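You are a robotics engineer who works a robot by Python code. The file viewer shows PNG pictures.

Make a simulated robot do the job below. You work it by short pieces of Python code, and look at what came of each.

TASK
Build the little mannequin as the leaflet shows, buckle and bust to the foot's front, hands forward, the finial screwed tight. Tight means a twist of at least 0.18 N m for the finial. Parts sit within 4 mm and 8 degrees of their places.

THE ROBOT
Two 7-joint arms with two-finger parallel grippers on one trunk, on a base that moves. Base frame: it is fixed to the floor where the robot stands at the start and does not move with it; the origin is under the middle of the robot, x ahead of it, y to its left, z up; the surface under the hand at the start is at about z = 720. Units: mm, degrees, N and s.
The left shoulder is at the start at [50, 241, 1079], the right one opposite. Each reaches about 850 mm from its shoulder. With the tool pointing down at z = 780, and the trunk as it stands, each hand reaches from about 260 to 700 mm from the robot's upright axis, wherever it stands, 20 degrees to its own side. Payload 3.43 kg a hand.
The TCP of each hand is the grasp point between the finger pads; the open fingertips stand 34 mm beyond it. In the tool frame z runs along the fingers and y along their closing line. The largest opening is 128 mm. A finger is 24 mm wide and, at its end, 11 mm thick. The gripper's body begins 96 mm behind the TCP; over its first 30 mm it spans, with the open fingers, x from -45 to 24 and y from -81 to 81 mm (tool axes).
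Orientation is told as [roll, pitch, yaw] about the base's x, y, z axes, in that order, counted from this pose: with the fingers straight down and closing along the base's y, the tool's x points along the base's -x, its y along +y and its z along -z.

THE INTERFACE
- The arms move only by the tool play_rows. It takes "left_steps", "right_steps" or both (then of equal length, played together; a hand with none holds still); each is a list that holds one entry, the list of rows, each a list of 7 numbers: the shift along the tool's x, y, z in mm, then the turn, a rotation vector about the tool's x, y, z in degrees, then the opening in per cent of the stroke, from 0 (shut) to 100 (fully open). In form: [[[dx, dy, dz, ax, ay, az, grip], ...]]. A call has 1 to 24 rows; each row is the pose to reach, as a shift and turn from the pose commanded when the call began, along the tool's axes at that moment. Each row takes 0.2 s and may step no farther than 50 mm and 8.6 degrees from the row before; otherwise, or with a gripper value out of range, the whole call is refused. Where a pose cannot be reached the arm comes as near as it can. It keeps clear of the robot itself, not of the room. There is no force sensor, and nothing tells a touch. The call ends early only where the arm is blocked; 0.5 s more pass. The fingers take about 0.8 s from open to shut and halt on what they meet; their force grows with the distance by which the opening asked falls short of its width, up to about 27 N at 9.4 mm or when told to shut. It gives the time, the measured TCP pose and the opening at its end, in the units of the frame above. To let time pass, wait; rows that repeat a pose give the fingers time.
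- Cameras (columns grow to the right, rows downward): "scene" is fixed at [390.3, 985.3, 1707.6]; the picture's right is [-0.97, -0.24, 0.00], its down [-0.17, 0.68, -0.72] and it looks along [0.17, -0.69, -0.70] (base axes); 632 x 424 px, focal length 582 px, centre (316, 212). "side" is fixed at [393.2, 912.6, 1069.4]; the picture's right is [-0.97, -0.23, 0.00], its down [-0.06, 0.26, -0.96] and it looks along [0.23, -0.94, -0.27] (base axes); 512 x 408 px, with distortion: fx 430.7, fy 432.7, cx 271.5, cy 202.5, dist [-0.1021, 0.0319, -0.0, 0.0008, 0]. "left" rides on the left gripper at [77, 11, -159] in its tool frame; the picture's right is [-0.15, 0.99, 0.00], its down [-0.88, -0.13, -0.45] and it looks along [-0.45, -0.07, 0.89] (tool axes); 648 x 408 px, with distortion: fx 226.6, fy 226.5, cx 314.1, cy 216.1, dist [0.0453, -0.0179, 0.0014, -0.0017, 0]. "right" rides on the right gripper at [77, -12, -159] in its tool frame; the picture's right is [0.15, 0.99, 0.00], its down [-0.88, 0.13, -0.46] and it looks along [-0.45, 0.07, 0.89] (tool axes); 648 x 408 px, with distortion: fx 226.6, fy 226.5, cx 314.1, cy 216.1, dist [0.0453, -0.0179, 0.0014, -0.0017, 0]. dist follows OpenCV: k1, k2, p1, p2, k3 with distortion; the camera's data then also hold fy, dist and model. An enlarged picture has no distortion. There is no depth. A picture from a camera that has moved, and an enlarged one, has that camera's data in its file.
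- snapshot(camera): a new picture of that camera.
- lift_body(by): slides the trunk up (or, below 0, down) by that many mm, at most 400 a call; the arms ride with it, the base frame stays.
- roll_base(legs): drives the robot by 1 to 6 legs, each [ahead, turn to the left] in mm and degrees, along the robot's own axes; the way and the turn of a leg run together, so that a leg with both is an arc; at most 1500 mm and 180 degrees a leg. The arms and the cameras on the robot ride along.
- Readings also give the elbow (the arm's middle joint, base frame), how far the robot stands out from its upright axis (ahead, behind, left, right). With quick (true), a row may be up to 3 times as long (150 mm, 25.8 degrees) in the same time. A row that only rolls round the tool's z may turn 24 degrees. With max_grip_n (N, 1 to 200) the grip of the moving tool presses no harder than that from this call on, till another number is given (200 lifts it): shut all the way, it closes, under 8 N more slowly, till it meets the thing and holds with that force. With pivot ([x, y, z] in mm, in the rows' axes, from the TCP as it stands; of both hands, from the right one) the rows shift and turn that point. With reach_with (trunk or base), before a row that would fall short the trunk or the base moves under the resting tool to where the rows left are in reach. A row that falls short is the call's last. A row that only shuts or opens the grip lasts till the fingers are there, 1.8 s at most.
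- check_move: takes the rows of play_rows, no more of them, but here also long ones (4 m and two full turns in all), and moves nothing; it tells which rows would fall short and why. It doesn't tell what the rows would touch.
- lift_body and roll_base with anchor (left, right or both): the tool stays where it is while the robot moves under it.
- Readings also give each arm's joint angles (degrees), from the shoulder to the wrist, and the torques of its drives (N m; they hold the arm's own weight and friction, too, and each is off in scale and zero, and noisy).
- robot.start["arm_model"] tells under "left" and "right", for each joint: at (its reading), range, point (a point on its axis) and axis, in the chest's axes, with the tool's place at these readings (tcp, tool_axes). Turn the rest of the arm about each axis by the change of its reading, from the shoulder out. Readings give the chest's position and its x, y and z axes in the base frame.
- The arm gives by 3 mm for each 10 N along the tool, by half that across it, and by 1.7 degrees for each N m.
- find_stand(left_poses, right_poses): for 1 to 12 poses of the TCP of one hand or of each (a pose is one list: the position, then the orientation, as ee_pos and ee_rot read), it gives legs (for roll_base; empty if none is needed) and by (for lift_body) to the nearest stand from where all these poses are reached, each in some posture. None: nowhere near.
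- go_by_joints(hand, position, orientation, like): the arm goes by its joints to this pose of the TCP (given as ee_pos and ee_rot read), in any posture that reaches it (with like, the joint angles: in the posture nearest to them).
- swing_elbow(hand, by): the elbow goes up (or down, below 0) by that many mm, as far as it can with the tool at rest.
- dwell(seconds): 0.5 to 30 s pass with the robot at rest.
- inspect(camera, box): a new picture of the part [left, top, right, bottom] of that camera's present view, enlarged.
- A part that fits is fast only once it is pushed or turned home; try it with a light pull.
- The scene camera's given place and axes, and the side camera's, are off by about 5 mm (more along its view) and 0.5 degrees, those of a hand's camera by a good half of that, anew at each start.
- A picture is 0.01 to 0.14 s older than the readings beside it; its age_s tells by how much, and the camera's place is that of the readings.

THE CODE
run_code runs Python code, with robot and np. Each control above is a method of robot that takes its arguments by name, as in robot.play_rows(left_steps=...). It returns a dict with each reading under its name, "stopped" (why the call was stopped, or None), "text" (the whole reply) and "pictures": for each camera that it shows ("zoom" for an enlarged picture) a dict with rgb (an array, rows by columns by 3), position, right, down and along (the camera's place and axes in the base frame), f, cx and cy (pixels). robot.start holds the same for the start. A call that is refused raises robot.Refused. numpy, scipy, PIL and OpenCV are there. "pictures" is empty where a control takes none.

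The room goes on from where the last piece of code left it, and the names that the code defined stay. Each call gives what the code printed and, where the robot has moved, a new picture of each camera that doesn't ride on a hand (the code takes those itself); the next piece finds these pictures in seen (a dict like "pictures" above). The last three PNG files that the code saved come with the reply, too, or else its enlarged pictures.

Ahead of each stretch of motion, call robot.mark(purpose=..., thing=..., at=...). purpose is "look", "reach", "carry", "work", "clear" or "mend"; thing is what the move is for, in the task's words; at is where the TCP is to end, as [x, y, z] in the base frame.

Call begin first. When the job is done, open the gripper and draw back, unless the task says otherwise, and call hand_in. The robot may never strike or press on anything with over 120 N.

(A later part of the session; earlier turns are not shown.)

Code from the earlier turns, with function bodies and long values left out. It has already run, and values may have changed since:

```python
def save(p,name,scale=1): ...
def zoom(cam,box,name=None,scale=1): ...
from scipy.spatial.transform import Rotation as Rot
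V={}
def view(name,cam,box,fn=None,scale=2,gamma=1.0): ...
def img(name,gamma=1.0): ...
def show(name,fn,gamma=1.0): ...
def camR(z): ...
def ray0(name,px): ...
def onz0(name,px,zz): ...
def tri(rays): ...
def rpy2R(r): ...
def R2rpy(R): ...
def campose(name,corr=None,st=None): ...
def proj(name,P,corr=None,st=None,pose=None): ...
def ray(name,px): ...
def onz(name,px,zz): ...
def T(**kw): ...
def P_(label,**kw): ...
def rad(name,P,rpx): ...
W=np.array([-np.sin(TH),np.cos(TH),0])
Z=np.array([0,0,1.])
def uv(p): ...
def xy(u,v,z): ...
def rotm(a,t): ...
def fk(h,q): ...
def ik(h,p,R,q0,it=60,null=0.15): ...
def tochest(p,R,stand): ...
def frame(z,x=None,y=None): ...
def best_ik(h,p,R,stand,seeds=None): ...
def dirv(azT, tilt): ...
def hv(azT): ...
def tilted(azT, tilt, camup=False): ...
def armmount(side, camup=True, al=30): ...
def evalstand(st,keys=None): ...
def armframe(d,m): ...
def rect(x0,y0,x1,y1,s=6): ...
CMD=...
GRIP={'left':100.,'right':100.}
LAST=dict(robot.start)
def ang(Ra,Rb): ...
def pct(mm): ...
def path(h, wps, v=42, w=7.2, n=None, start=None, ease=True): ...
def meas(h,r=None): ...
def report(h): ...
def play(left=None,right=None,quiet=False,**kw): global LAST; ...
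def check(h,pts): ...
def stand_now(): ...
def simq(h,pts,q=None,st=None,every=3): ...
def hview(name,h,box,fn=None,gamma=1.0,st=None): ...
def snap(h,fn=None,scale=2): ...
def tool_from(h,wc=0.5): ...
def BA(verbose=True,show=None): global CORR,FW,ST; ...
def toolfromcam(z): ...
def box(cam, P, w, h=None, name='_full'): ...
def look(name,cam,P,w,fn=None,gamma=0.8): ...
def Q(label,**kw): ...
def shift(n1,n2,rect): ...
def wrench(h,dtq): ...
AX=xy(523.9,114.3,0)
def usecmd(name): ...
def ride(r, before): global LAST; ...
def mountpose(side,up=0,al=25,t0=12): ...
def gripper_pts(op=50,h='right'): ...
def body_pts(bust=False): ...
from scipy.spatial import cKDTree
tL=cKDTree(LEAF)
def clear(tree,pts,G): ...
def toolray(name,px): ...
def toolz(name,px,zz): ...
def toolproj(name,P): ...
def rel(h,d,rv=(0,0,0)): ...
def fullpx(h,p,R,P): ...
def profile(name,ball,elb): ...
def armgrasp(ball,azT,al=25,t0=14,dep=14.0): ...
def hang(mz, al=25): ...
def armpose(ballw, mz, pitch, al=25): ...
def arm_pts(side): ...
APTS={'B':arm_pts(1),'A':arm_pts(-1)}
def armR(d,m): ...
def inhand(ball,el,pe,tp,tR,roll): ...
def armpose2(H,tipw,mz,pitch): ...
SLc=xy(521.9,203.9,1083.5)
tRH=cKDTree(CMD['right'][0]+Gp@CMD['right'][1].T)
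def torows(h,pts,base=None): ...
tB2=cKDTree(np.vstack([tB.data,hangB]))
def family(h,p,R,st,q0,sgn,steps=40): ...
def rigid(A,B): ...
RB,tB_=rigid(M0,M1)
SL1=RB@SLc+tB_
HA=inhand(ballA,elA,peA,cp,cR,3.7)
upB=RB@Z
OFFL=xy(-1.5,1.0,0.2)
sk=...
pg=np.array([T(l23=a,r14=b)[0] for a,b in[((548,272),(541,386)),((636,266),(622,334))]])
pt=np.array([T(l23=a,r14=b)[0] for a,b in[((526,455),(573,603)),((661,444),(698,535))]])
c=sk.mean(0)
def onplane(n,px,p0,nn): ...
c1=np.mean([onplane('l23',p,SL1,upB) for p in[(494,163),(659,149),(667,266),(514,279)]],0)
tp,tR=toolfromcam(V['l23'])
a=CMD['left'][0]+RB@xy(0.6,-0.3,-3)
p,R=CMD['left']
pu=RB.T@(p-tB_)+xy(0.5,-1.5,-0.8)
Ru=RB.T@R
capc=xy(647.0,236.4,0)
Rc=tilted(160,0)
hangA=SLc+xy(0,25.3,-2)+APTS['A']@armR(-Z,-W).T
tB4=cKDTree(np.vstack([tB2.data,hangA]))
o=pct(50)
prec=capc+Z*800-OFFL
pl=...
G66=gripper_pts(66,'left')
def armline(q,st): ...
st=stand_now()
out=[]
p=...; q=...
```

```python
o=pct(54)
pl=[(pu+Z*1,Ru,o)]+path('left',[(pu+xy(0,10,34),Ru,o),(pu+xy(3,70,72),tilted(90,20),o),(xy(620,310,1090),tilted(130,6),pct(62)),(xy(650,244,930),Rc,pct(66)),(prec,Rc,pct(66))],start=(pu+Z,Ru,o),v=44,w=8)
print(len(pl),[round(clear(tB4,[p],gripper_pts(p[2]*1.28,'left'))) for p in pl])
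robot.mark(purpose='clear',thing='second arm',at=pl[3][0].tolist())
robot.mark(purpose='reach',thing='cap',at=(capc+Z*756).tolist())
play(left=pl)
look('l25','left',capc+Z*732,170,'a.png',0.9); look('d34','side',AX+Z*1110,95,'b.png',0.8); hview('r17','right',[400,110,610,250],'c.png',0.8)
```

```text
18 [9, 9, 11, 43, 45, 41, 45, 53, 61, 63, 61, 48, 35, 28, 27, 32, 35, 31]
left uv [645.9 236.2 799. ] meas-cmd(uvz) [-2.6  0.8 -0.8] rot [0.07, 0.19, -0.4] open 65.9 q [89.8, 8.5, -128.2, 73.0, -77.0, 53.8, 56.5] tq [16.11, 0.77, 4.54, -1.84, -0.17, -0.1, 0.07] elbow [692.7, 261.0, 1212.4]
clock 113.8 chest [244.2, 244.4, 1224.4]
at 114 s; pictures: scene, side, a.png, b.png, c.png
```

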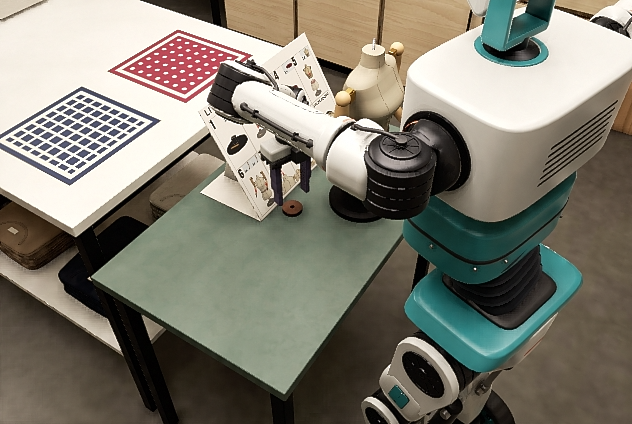

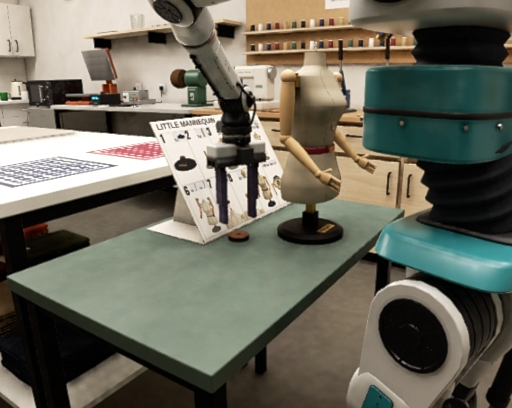

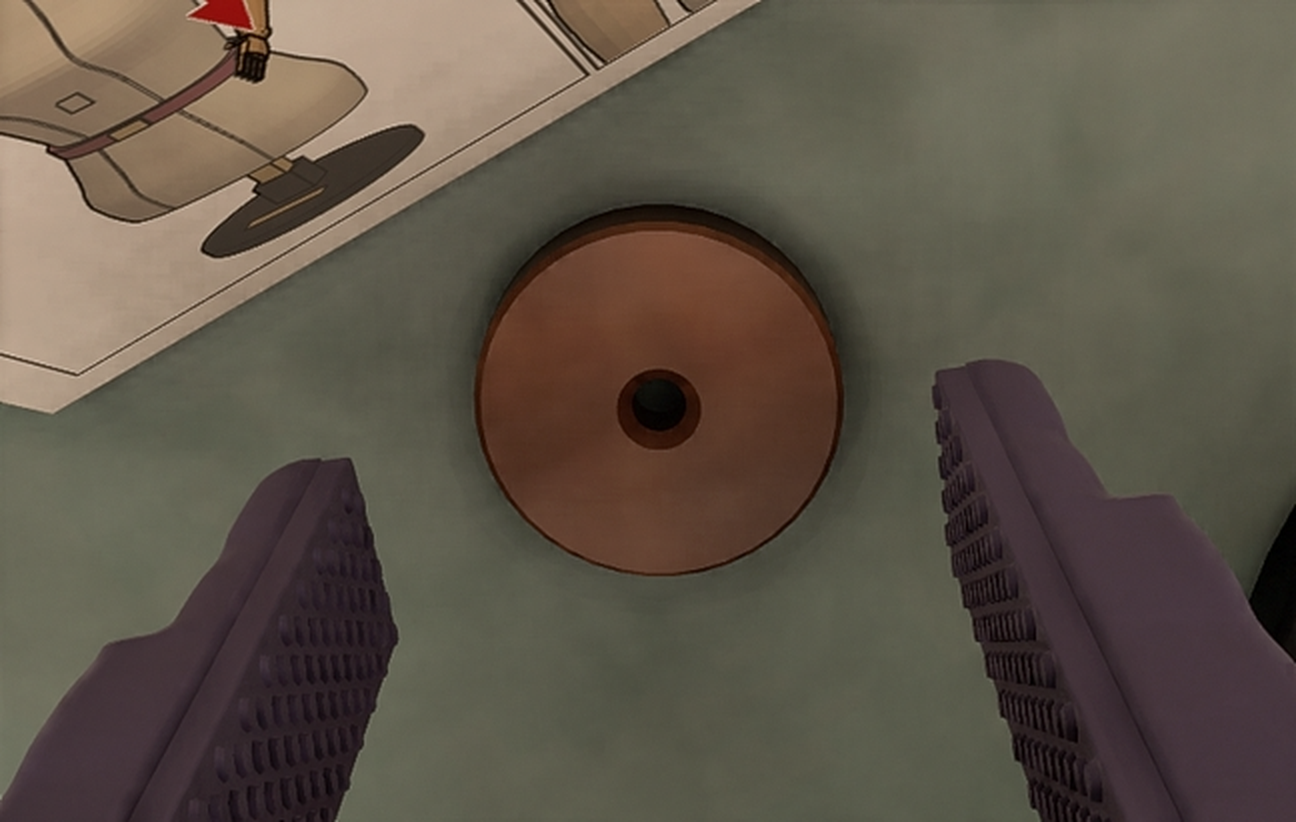

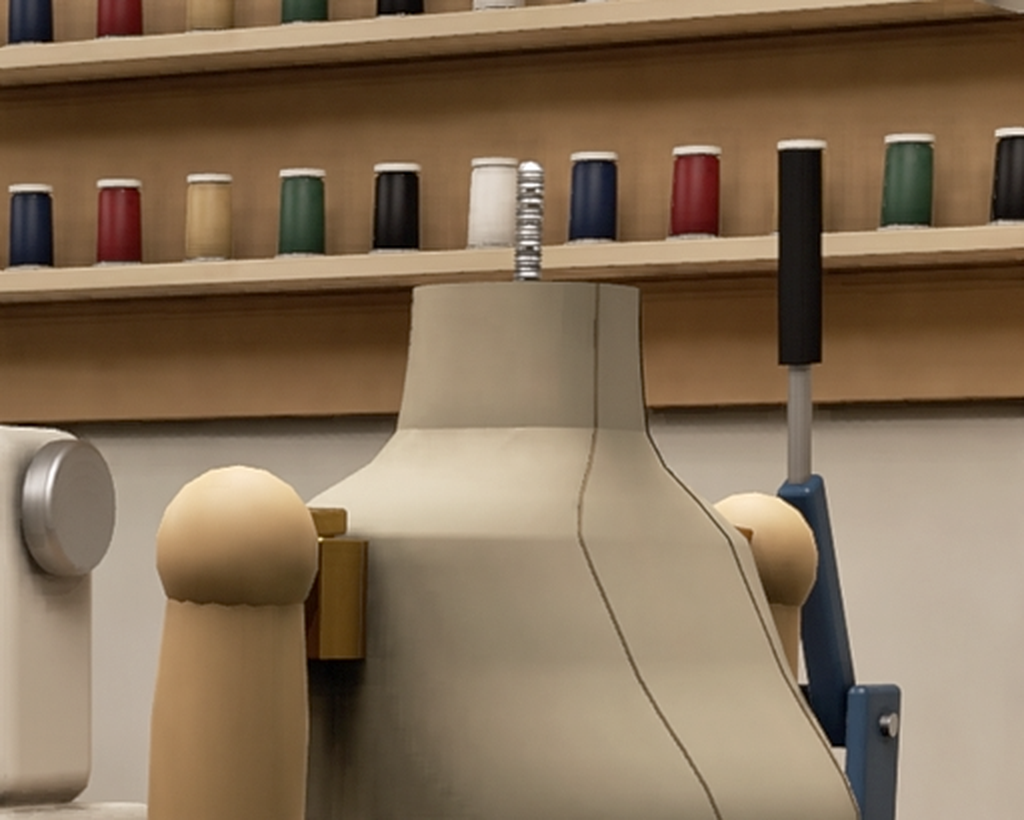

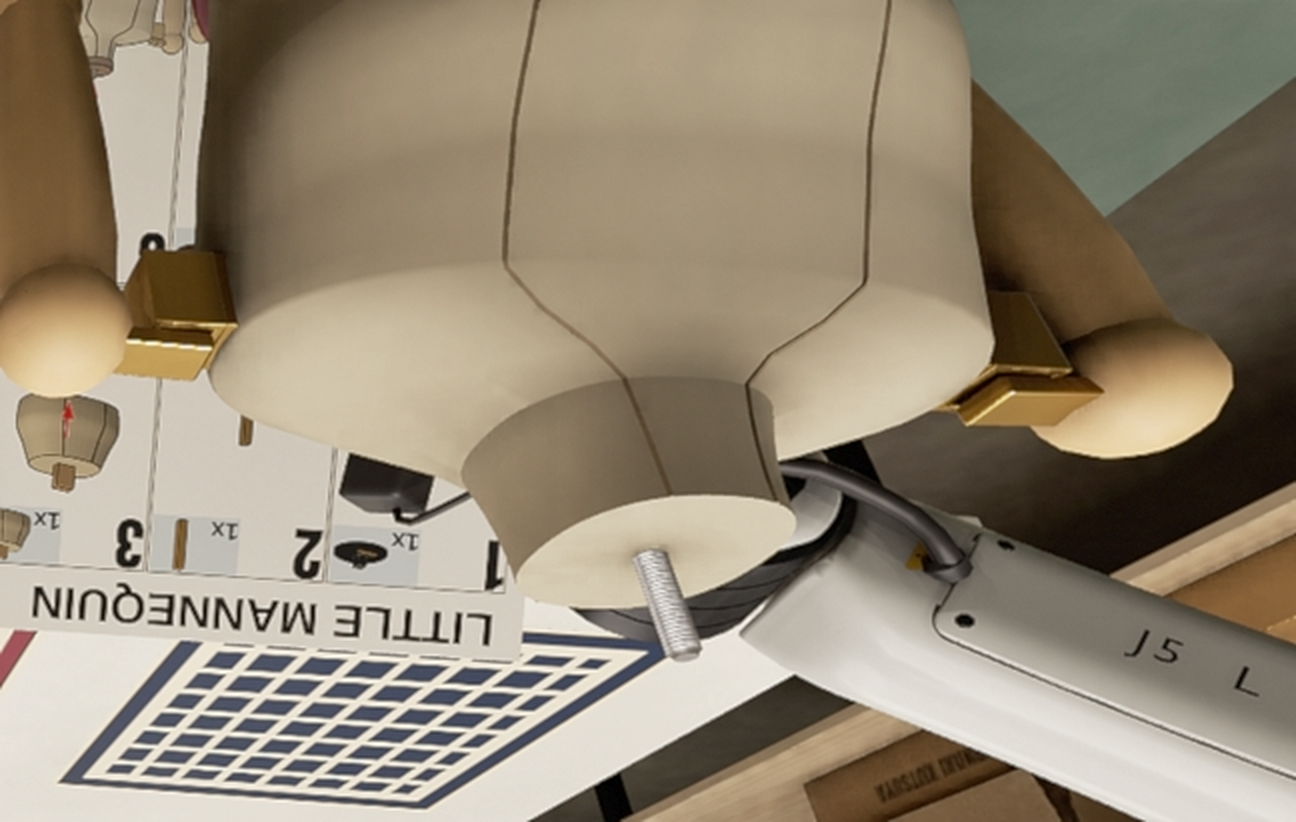

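```python
tz=(toolfromcam(V['l25'])[0][2]+meas('left')[0][2]+CMD['left'][0][2])/3; print(tz)
c=toolz('l25',(659,409),tz-732.3); print(c)
look('s34','scene',AX+Z*1140,70,'b.png',0.9)
assert np.abs(c[:2]).max()<5
qa,_=rel('left',(c[0],c[1],15)); qb,_=rel('left',(c[0],c[1],tz-756.2))
robot.mark(purpose='reach',thing='cap',at=qb.tolist())
play(left=path('left',[(qa,None),(qb,None,pct(62))],n=5)+[(qb,Rc,0.)])
hview('l26','left',[235,145,395,245],'a.png',0.9)
print(uv(toolfromcam(V['l26'])[0]),uv(qb))
```

```text
800.0021535561344
[ 0.9  0.1 67.7]
left uv [648.  236.5 755.4] meas-cmd(uvz) [-1.3  1.4 -0.6] rot [-0.06, 0.13, -0.3] open 47.0 q [82.7, 6.8, -127.5, 65.9, -79.8, 52.2, 54.2] tq [15.46, -0.01, 4.63, -1.97, -0.06, -0.01, 0.02] elbow [684.8, 253.0, 1173.6]
clock 116.0 chest [244.5, 245.9, 1224.3]
[648.7 235.5 755.4] [649.3 235.  756. ]
at 116 s; pictures: scene, side, b.png, a.png
```

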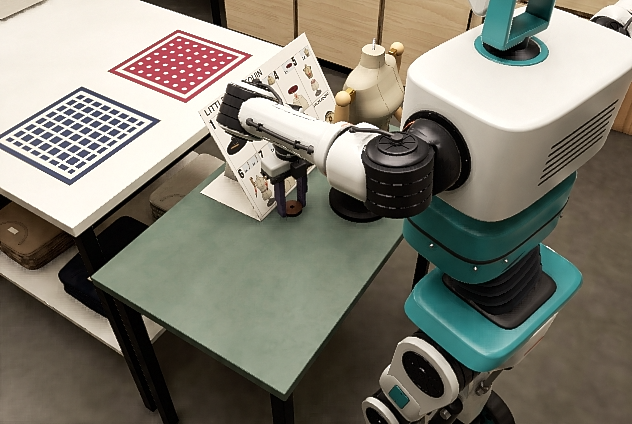

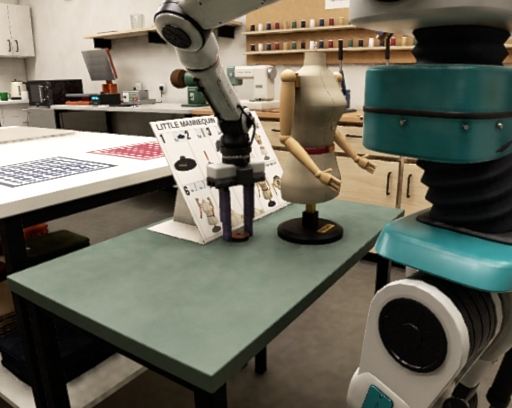

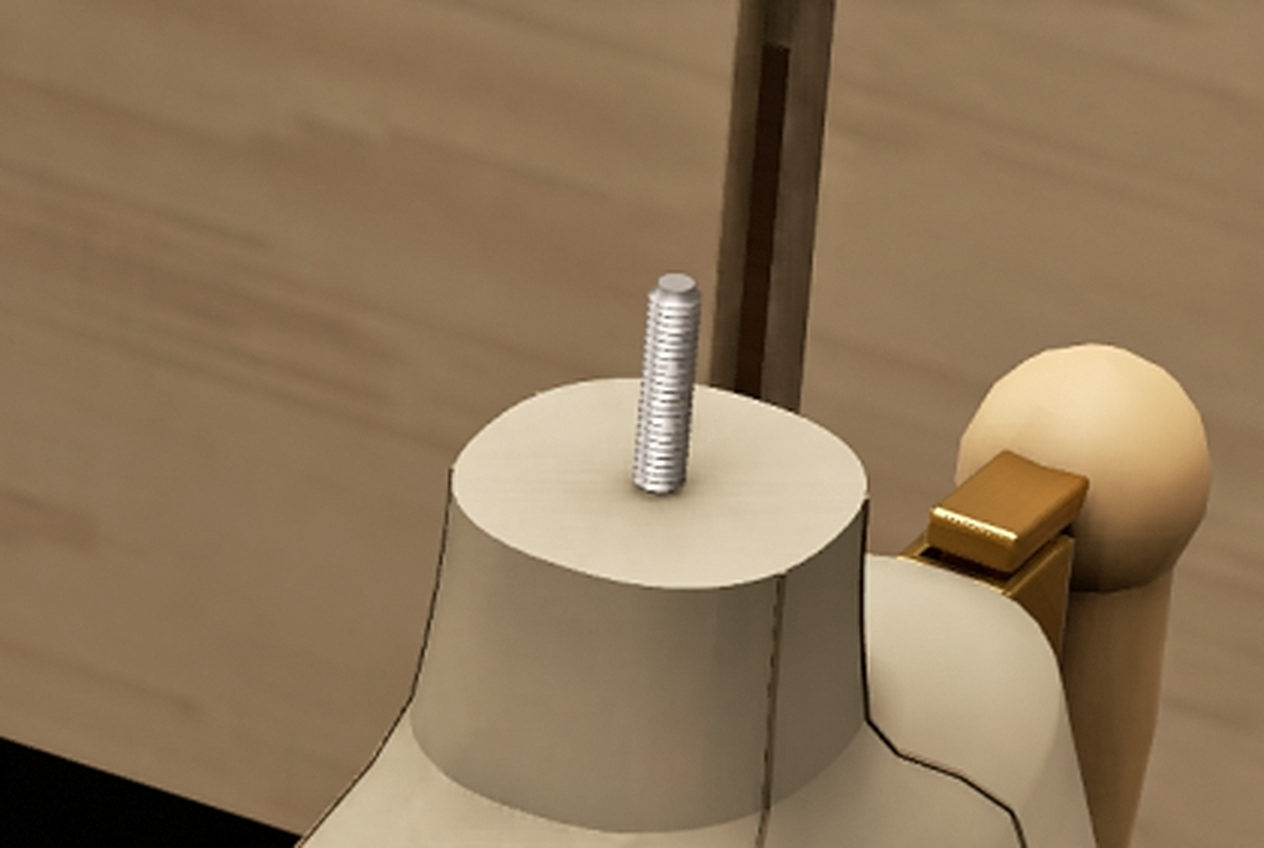

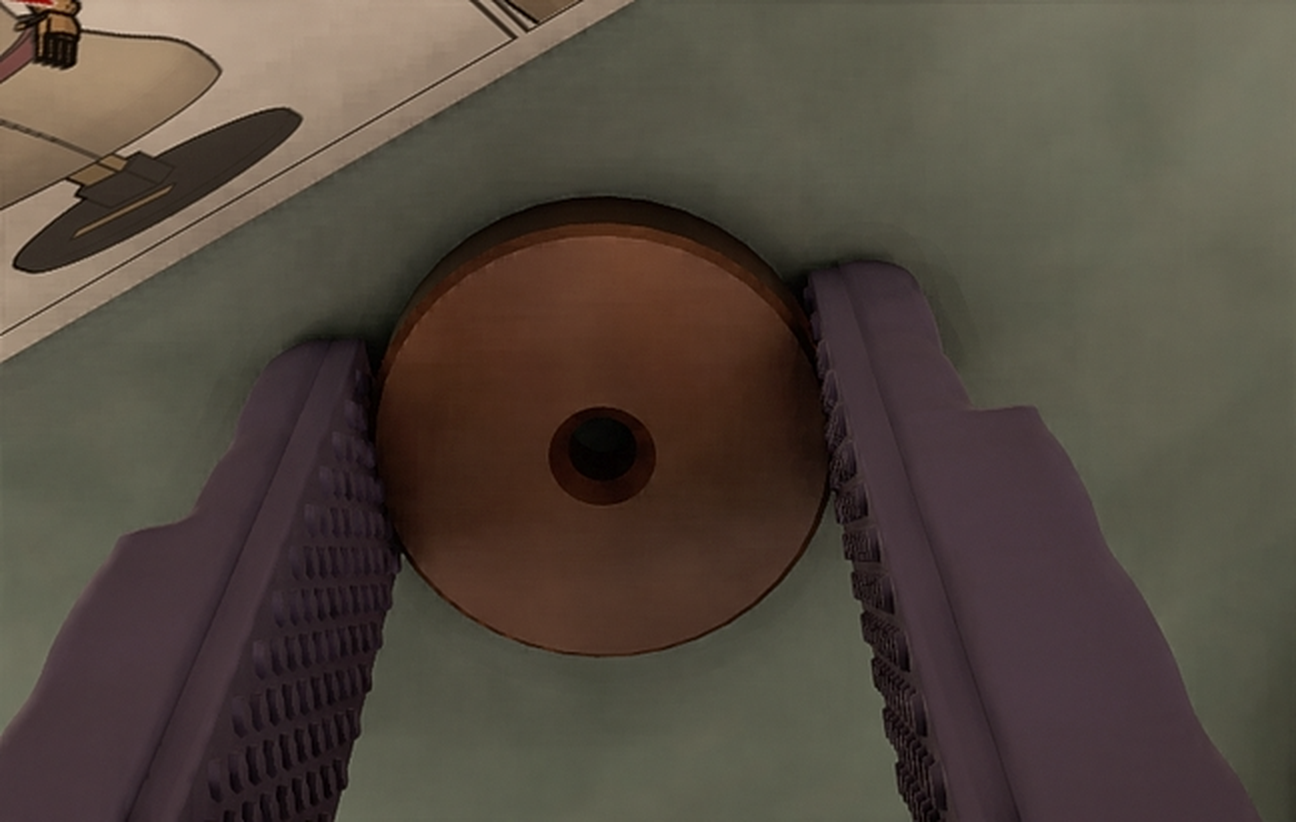

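```python
STUD=Q('stud',s34=(677,283),d34=(531,162),r17=(685,659))
CAPH=toolz('l26',(602,455),755.7-732.3); print(CAPH)
hov=STUD+Z*(6+35.7)-OFFL-Rc@[CAPH[0],CAPH[1],0]
p0=CMD['left'][0]
pl=path('left',[(p0+Z*120,None),(xy(640,228,1050),None),(xy(590,175,1195),None),(hov,None)],v=44)
G47=np.vstack([gripper_pts(47,'left'),[[25*np.cos(t),25*np.sin(t),35.7] for t in np.linspace(0,6.28,24)]])
print(len(pl),[round(clear(tB4,[p],G47)) for p in pl],round(clear(tRH,pl,G47[::3])))
r=robot.check_move(left_steps=[torows('left',pl)]); print(r['text'])
if 'every row is in reach' in r['text']:
    robot.mark(purpose='carry',thing='cap',at=(hov-Z*30).tolist())
    play(left=pl)
    look('d35','side',STUD,60,'a.png',0.7); look('r18','right',STUD,110,'b.png',0.8); hview('l27','left',[255,155,375,230],'c.png',0.8)
```

```text
stud [ 520.2  112.6 1157.9] err [0.9 0.5 0.6]
[-1.4 -0.  23.4]
15 [24, 34, 27, 23, 23, 32, 50, 52, 49, 55, 57, 35, 7, 13, 18] 99
every row is in reach
left uv [ 522.6  113.  1200.6] meas-cmd(uvz) [-0.5  1.8  1.2] rot [-0.02, 0.22, -0.3] open 47.0 q [127.7, -5.7, -101.1, 67.1, -49.6, 92.4, 66.1] tq [12.45, 4.99, 4.75, -4.38, -0.1, -0.07, 0.0] elbow [592.3, 233.8, 1411.0]
clock 119.6 chest [244.8, 246.1, 1225.8]
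at 120 s; pictures: scene, side, a.png, b.png, c.png
```

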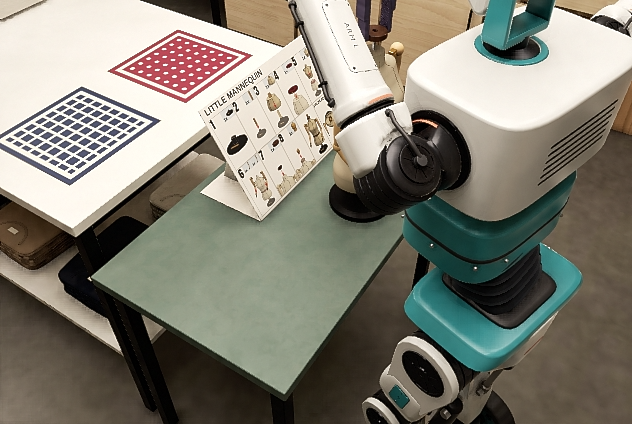

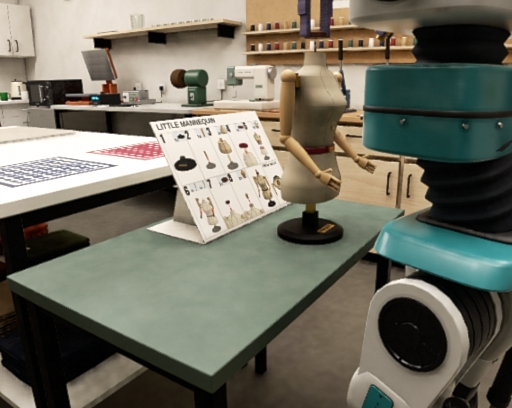

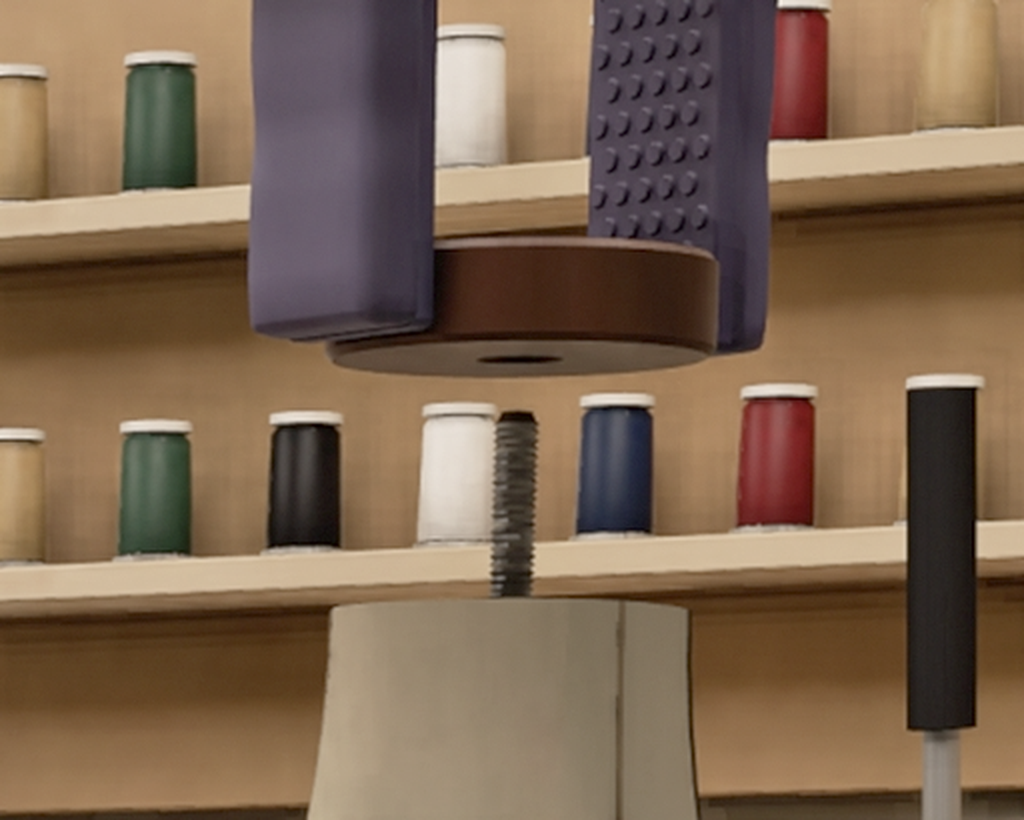

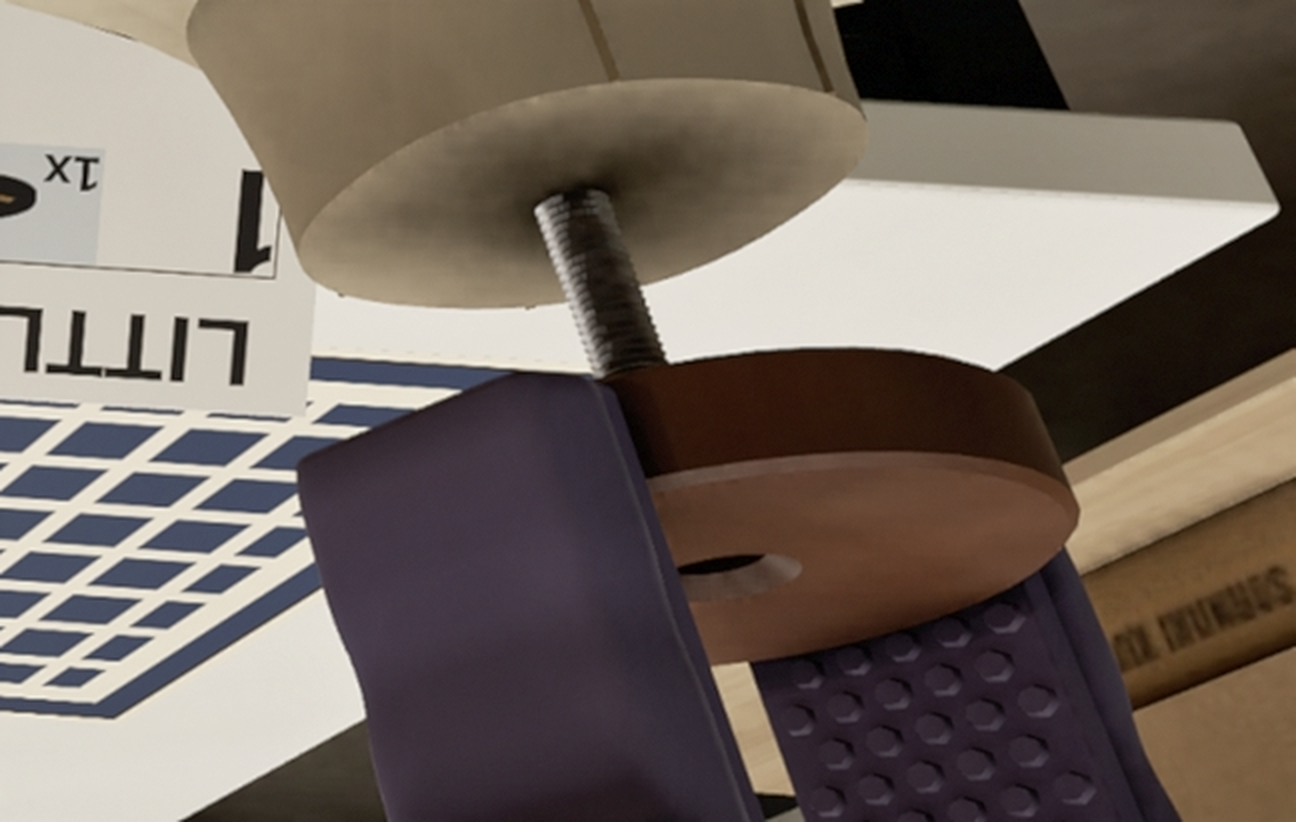

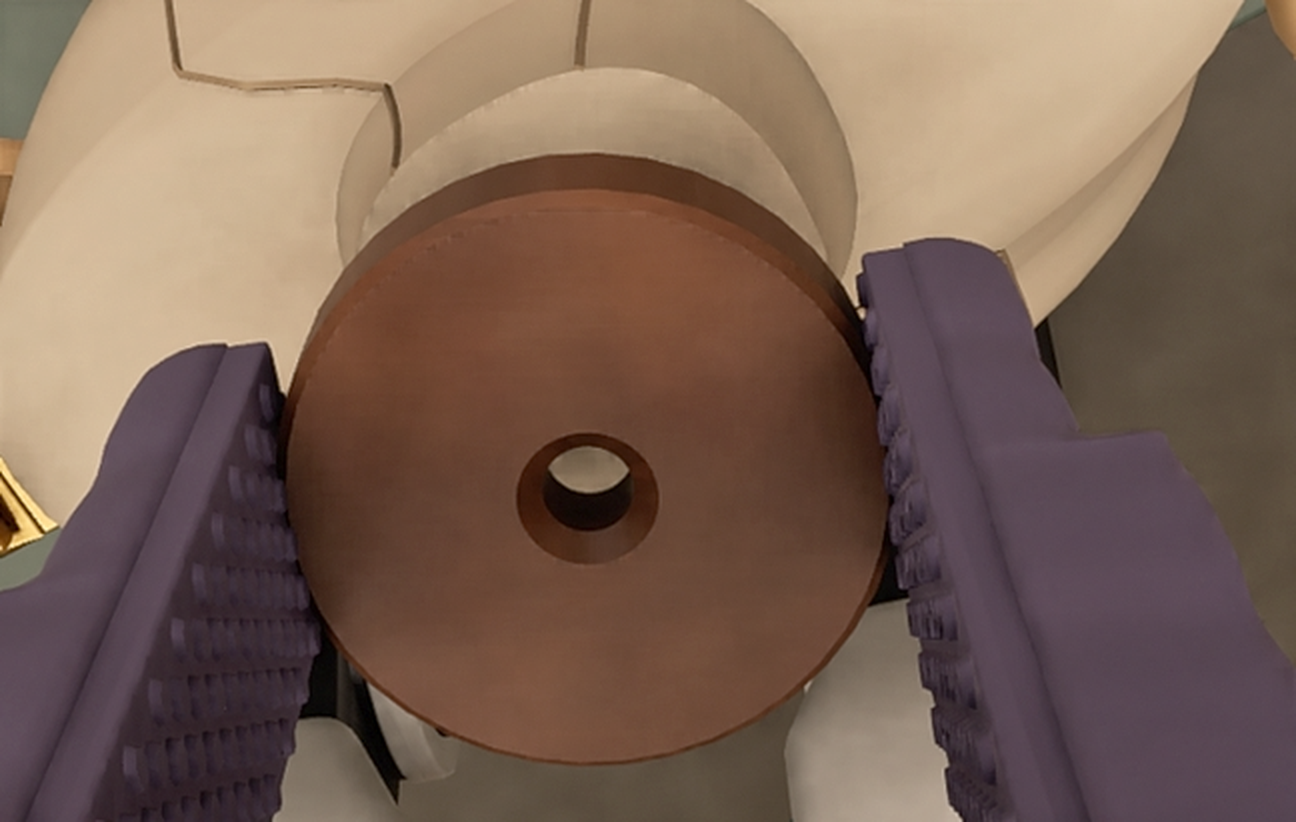

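```python
def offs(pairs_a,pairs_b):
    # horizontal position from rays, each with its own known height
    def sol(prs):
        A=[];b=[]
        for n,px,zz in prs:
            o,d=ray(n,px); nrm=np.cross(d,Z); nrm/=np.linalg.norm(nrm); A.append(nrm[:2]); b.append(nrm[:2]@o[:2])
        return np.append(np.linalg.lstsq(np.array(A),np.array(b),rcond=None)[0],0)
    a,b=sol(pairs_a),sol(pairs_b); print(uv(a),uv(b),'move',uv(b-a)); return b-a
mv=offs([('d35',(520,359),0),('r18',(728,577),0)],[('d35',(517,412),0),('r18',(633,370),0)])
zb=onplane('d35',(520,359),STUD,W)[2]; zs=onplane('d35',(517,412),STUD,W)[2]; zn=onplane('d35',(511,612),STUD,W)[2]; print(zb,zs,zn)
assert np.linalg.norm(mv)<3
a=CMD['left'][0]+mv-Z*2
drop=zb-1134.0+1.0
pl=path('left',[(a,None),(a-Z*(drop-2),None)],v=7)
robot.mark(purpose='carry',thing='cap',at=pl[-1][0].tolist())
play(left=pl)
look('d36','side',STUD,60,'a.png',0.7); look('r19','right',STUD,110,'b.png',0.8)
```

```text
[519.4 113.6   0. ] [520.2 112.4   0. ] move [ 0.9 -1.2  0. ]
1164.5228740392326 1158.1654169741723 1133.9129892516403
left uv [ 522.9  110.5 1170. ] meas-cmd(uvz) [-1.1  0.6  2.1] rot [0.0, 0.0, -0.3] open 47.0 q [125.5, -5.4, -102.7, 70.5, -51.4, 88.6, 67.6] tq [11.66, 3.99, 3.92, -3.47, -0.14, -0.29, 0.04] elbow [600.3, 225.4, 1399.7]
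clock 121.3 chest [244.5, 246.4, 1225.9]
at 121 s; pictures: scene, side, a.png, b.png
```

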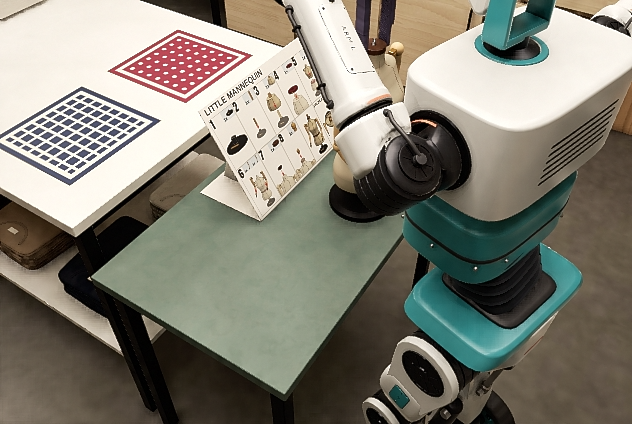

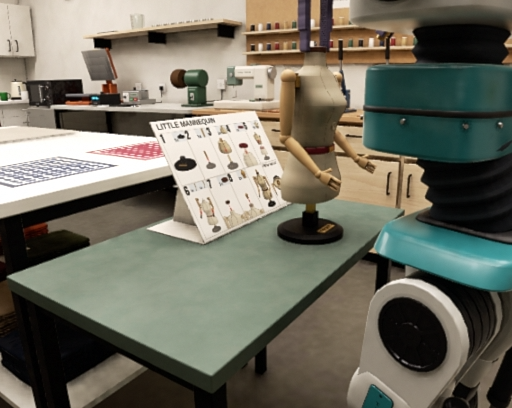

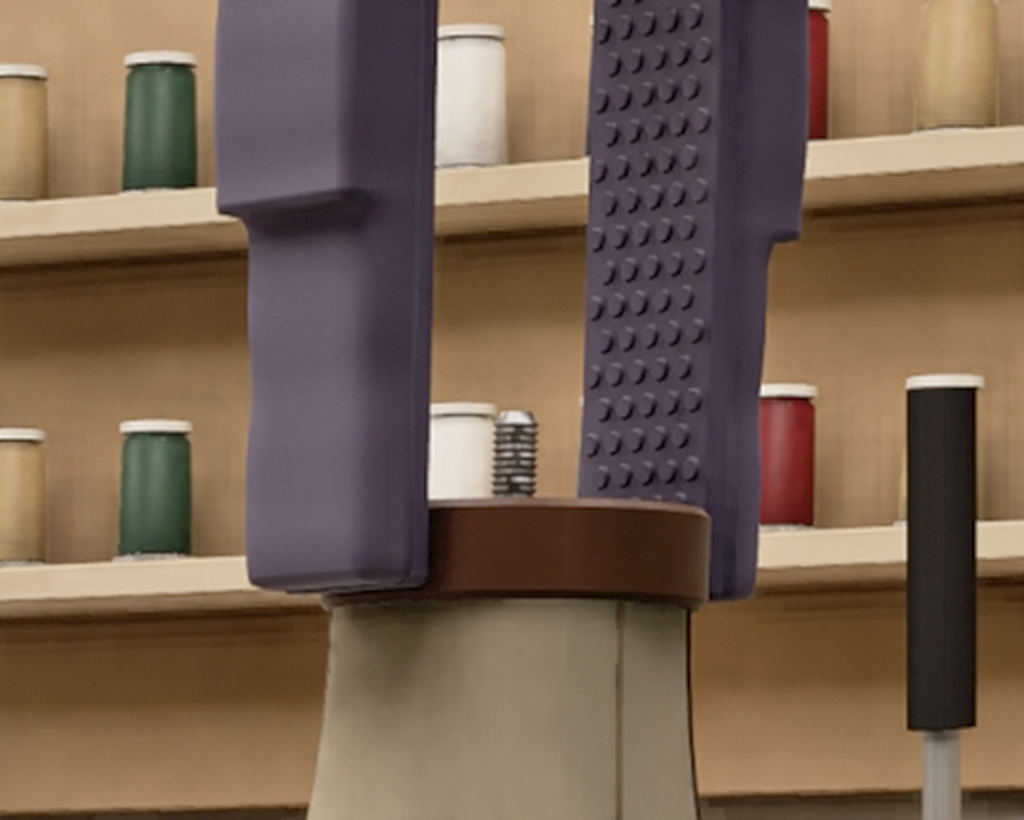

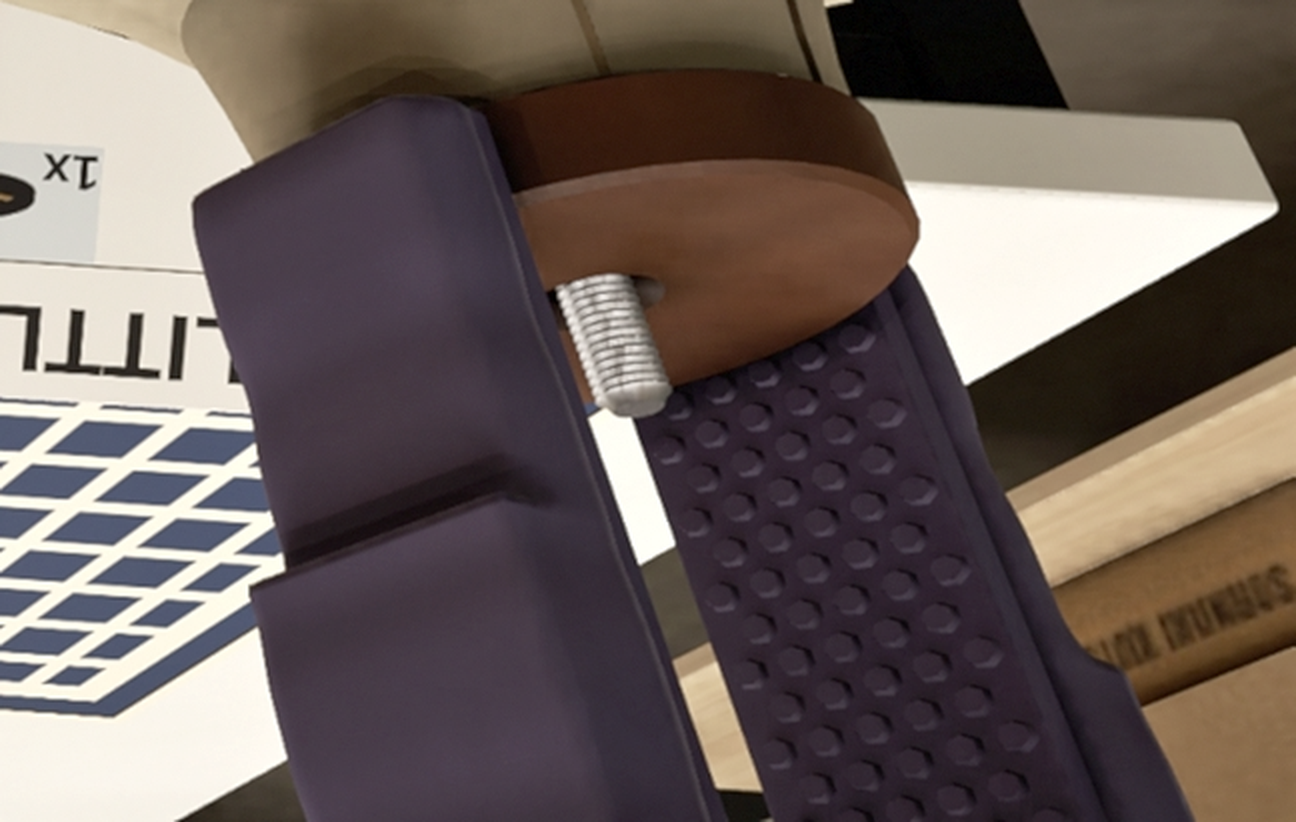

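```python
import inspect as _i
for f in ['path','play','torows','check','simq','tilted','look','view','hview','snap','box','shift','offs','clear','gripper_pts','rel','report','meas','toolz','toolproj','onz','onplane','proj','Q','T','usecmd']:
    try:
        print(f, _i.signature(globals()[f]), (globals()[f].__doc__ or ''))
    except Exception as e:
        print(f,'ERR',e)
print(CMD, GRIP)
print(LAST['text'] if isinstance(LAST,dict) and 'text' in LAST else LAST.keys())
r=robot.snapshot(camera='scene')
from PIL import Image
Image.fromarray(r['pictures']['scene']['rgb']).resize((1264,848)).save('sc.png')
r=robot.snapshot(camera='side')
Image.fromarray(r['pictures']['side']['rgb']).resize((1024,816)).save('sd.png')
r=robot.snapshot(camera='right')
Image.fromarray(r['pictures']['right']['rgb']).resize((1296,816)).save('rt.png')
```

```text
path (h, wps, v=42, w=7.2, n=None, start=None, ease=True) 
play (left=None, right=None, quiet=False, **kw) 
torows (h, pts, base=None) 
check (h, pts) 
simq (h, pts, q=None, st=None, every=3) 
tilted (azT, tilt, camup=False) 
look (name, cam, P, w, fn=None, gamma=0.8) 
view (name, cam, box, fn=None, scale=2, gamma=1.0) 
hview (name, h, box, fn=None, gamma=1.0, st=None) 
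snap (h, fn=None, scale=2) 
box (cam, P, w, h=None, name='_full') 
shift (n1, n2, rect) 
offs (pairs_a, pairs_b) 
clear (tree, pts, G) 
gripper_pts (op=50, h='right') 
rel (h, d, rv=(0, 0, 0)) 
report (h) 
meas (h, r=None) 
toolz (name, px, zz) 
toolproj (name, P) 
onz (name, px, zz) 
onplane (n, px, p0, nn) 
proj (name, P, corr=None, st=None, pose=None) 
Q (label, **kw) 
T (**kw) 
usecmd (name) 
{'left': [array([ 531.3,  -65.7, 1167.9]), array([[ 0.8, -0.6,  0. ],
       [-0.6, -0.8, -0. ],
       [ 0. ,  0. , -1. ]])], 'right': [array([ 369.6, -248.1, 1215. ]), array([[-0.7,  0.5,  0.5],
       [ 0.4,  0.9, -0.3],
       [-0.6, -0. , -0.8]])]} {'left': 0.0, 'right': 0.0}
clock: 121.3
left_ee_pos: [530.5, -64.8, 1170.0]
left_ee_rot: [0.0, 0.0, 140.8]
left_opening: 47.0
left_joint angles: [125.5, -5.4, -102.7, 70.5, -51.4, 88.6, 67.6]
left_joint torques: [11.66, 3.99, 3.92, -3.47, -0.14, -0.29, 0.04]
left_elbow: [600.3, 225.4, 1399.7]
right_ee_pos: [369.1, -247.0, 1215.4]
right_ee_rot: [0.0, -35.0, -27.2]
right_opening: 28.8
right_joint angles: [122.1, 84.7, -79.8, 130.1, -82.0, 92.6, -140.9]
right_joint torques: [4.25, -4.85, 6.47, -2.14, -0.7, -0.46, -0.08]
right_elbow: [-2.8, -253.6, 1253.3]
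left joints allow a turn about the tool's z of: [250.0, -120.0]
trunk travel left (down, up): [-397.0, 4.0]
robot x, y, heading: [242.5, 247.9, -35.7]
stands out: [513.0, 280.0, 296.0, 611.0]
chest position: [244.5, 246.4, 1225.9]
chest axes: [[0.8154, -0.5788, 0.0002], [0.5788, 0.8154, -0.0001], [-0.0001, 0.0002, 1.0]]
at 121 s; pictures: sc.png, sd.png, rt.png
```

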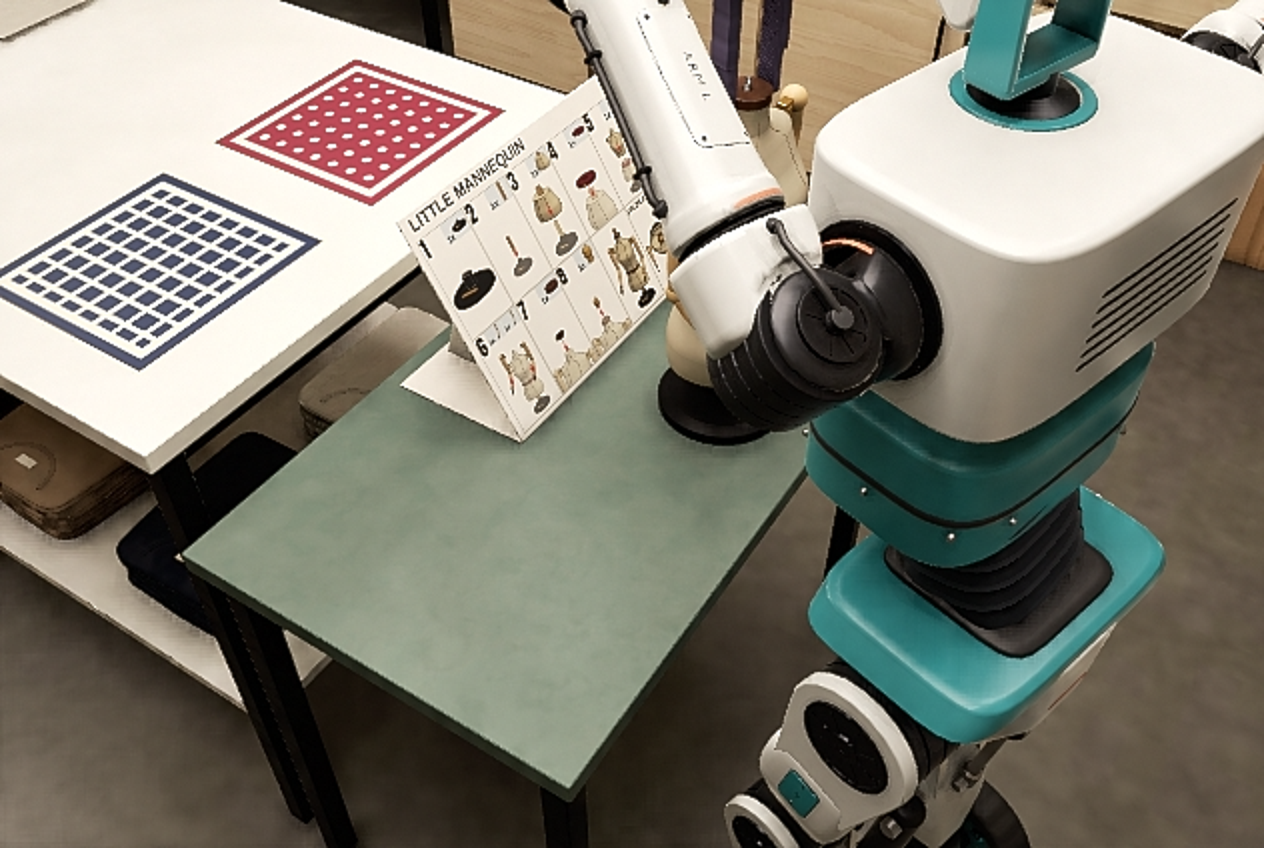

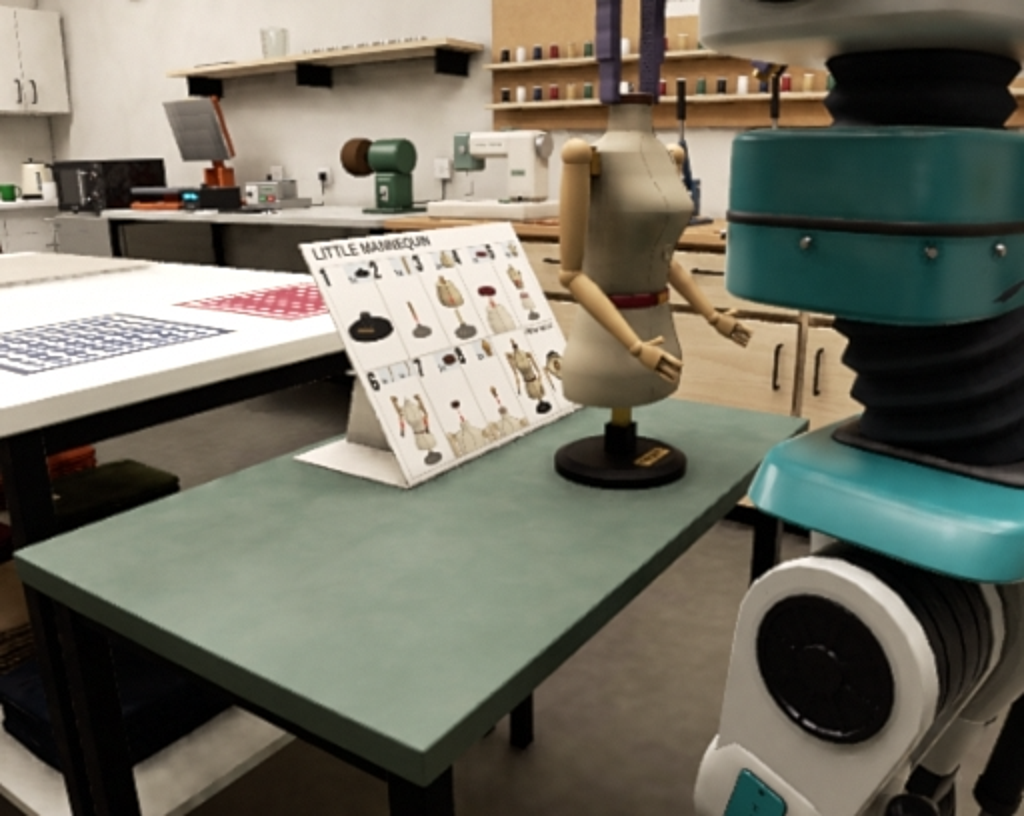

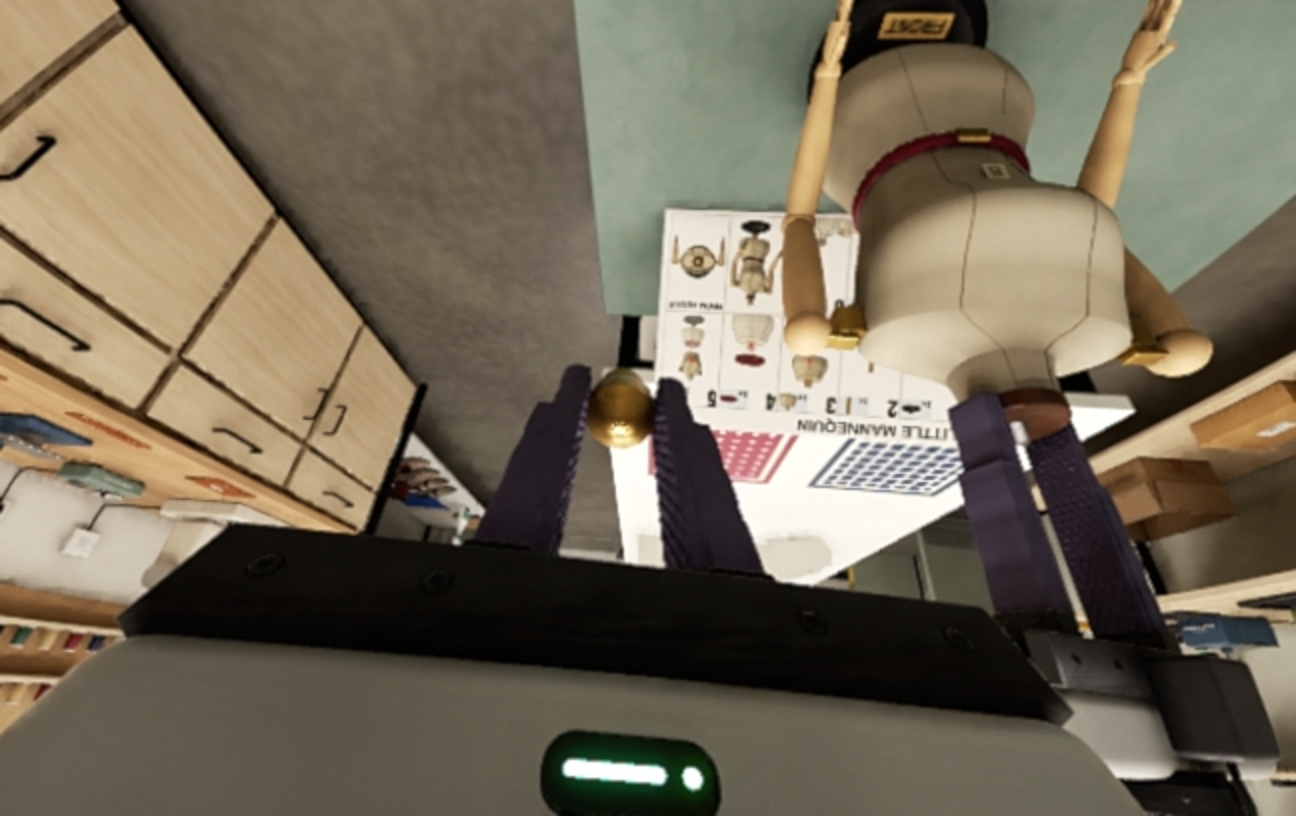

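```python
np.set_printoptions(precision=1,suppress=True)
print(uv(STUD),STUD, uv(CMD['left'][0]))
pc=CMD['left'][0].copy()
ql=np.array(LAST['left_joint angles']); qr=np.array(LAST['right_joint angles'])
for (az,tl,pos) in [(-60,40,xy(500,370,1260)),(-70,45,xy(520,370,1250)),(-45,35,xy(520,380,1270))]:
    Rp=tilted(az,tl,camup=True)
    pts=path('left',[(pc+Z*45,Rc,pct(64)),(pc+Z*75+W*70,None,pct(64)),(pos,Rp,pct(64))])
    print(az,tl,len(pts), pts[0])
    simq('left',pts,ql,every=4)
Rs=tilted(30,0)
ecc=np.array([-1.2,-0.1,0])
pS=STUD-Rs@ecc+Z*(45.5+34)
ptsR=path('right',[(pS,Rs)])
print(len(ptsR)); simq('right',ptsR,qr,every=2)
print(robot.start['arm_model']['right'] if False else [ (j['range']) for j in robot.start['arm_model']['right']['joints']] if 'joints' in robot.start['arm_model']['right'] else robot.start['arm_model']['right'].keys())
```

```text
[ 520.2  112.6 1157.9] [ 528.7  -61.9 1157.9] [ 523.9  110.  1167.9]
-60 40 13 (array([ 531.3,  -65.7, 1185.9]), array([[ 0.8, -0.6,  0. ],
       [-0.6, -0.8, -0. ],
       [ 0. ,  0. , -1. ]]), 16.730350872622427)
0 [ 127.   -6. -102.   67.  -50.   91.   66.] err 0.0 margin 17
4 [136.  16. -98.  90. -50.  91.  64.] err 0.0 margin 24
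8 [138.  47. -88. 122. -60.  84.  52.] err 0.0 margin 22
12 [135.  70. -80. 136. -61.  78.  33.] err 0.0 margin 8
-70 45 14 (array([ 531.3,  -65.7, 1186.6]), array([[ 0.8, -0.6,  0. ],
       [-0.6, -0.8, -0. ],
       [ 0. ,  0. , -1. ]]), 17.46199358851221)
0 [ 127.   -6. -102.   67.  -50.   91.   66.] err 0.0 margin 17
4 [135.  17. -98.  91. -51.  90.  63.] err 0.0 margin 25
8 [135.  49. -89. 121. -61.  82.  47.] err 0.0 margin 23
12 [128.  75. -82. 134. -61.  71.  17.] err 0.0 margin 10
13 [127.  76. -81. 134. -60.  70.  14.] err 0.0 margin 10
-45 35 11 (array([ 531.3,  -65.7, 1186. ]), array([[ 0.8, -0.6,  0. ],
       [-0.6, -0.8, -0. ],
       [ 0. ,  0. , -1. ]]), 16.858396707353656)
0 [ 127.   -6. -102.   67.  -50.   91.   66.] err 0.0 margin 17
4 [137.  17. -98.  91. -51.  91.  65.] err 0.0 margin 24
8 [141.  52. -88. 125. -63.  86.  54.] err 0.0 margin 19
10 [139.  62. -84. 131. -64.  86.  48.] err 0.0 margin 13
9
0 [ 122.   80.  -80.  128.  -81.   93. -141.] err 0.0 margin 16
2 [ 123.   65.  -82.  121.  -75.   97. -142.] err 0.0 margin 18
4 [ 123.   49.  -85.  111.  -68.   99. -145.] err 0.0 margin 16
6 [ 123.   32.  -87.   97.  -62.  102. -153.] err 0.0 margin 13
8 [ 123.   24.  -88.   88.  -59.  105. -158.] err 0.0 margin 10
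dict_keys(['at', 'range', 'point', 'axis', 'slides', 'tcp', 'tool_axes'])
at 121 s; pictures: none, as the robot has not moved
```

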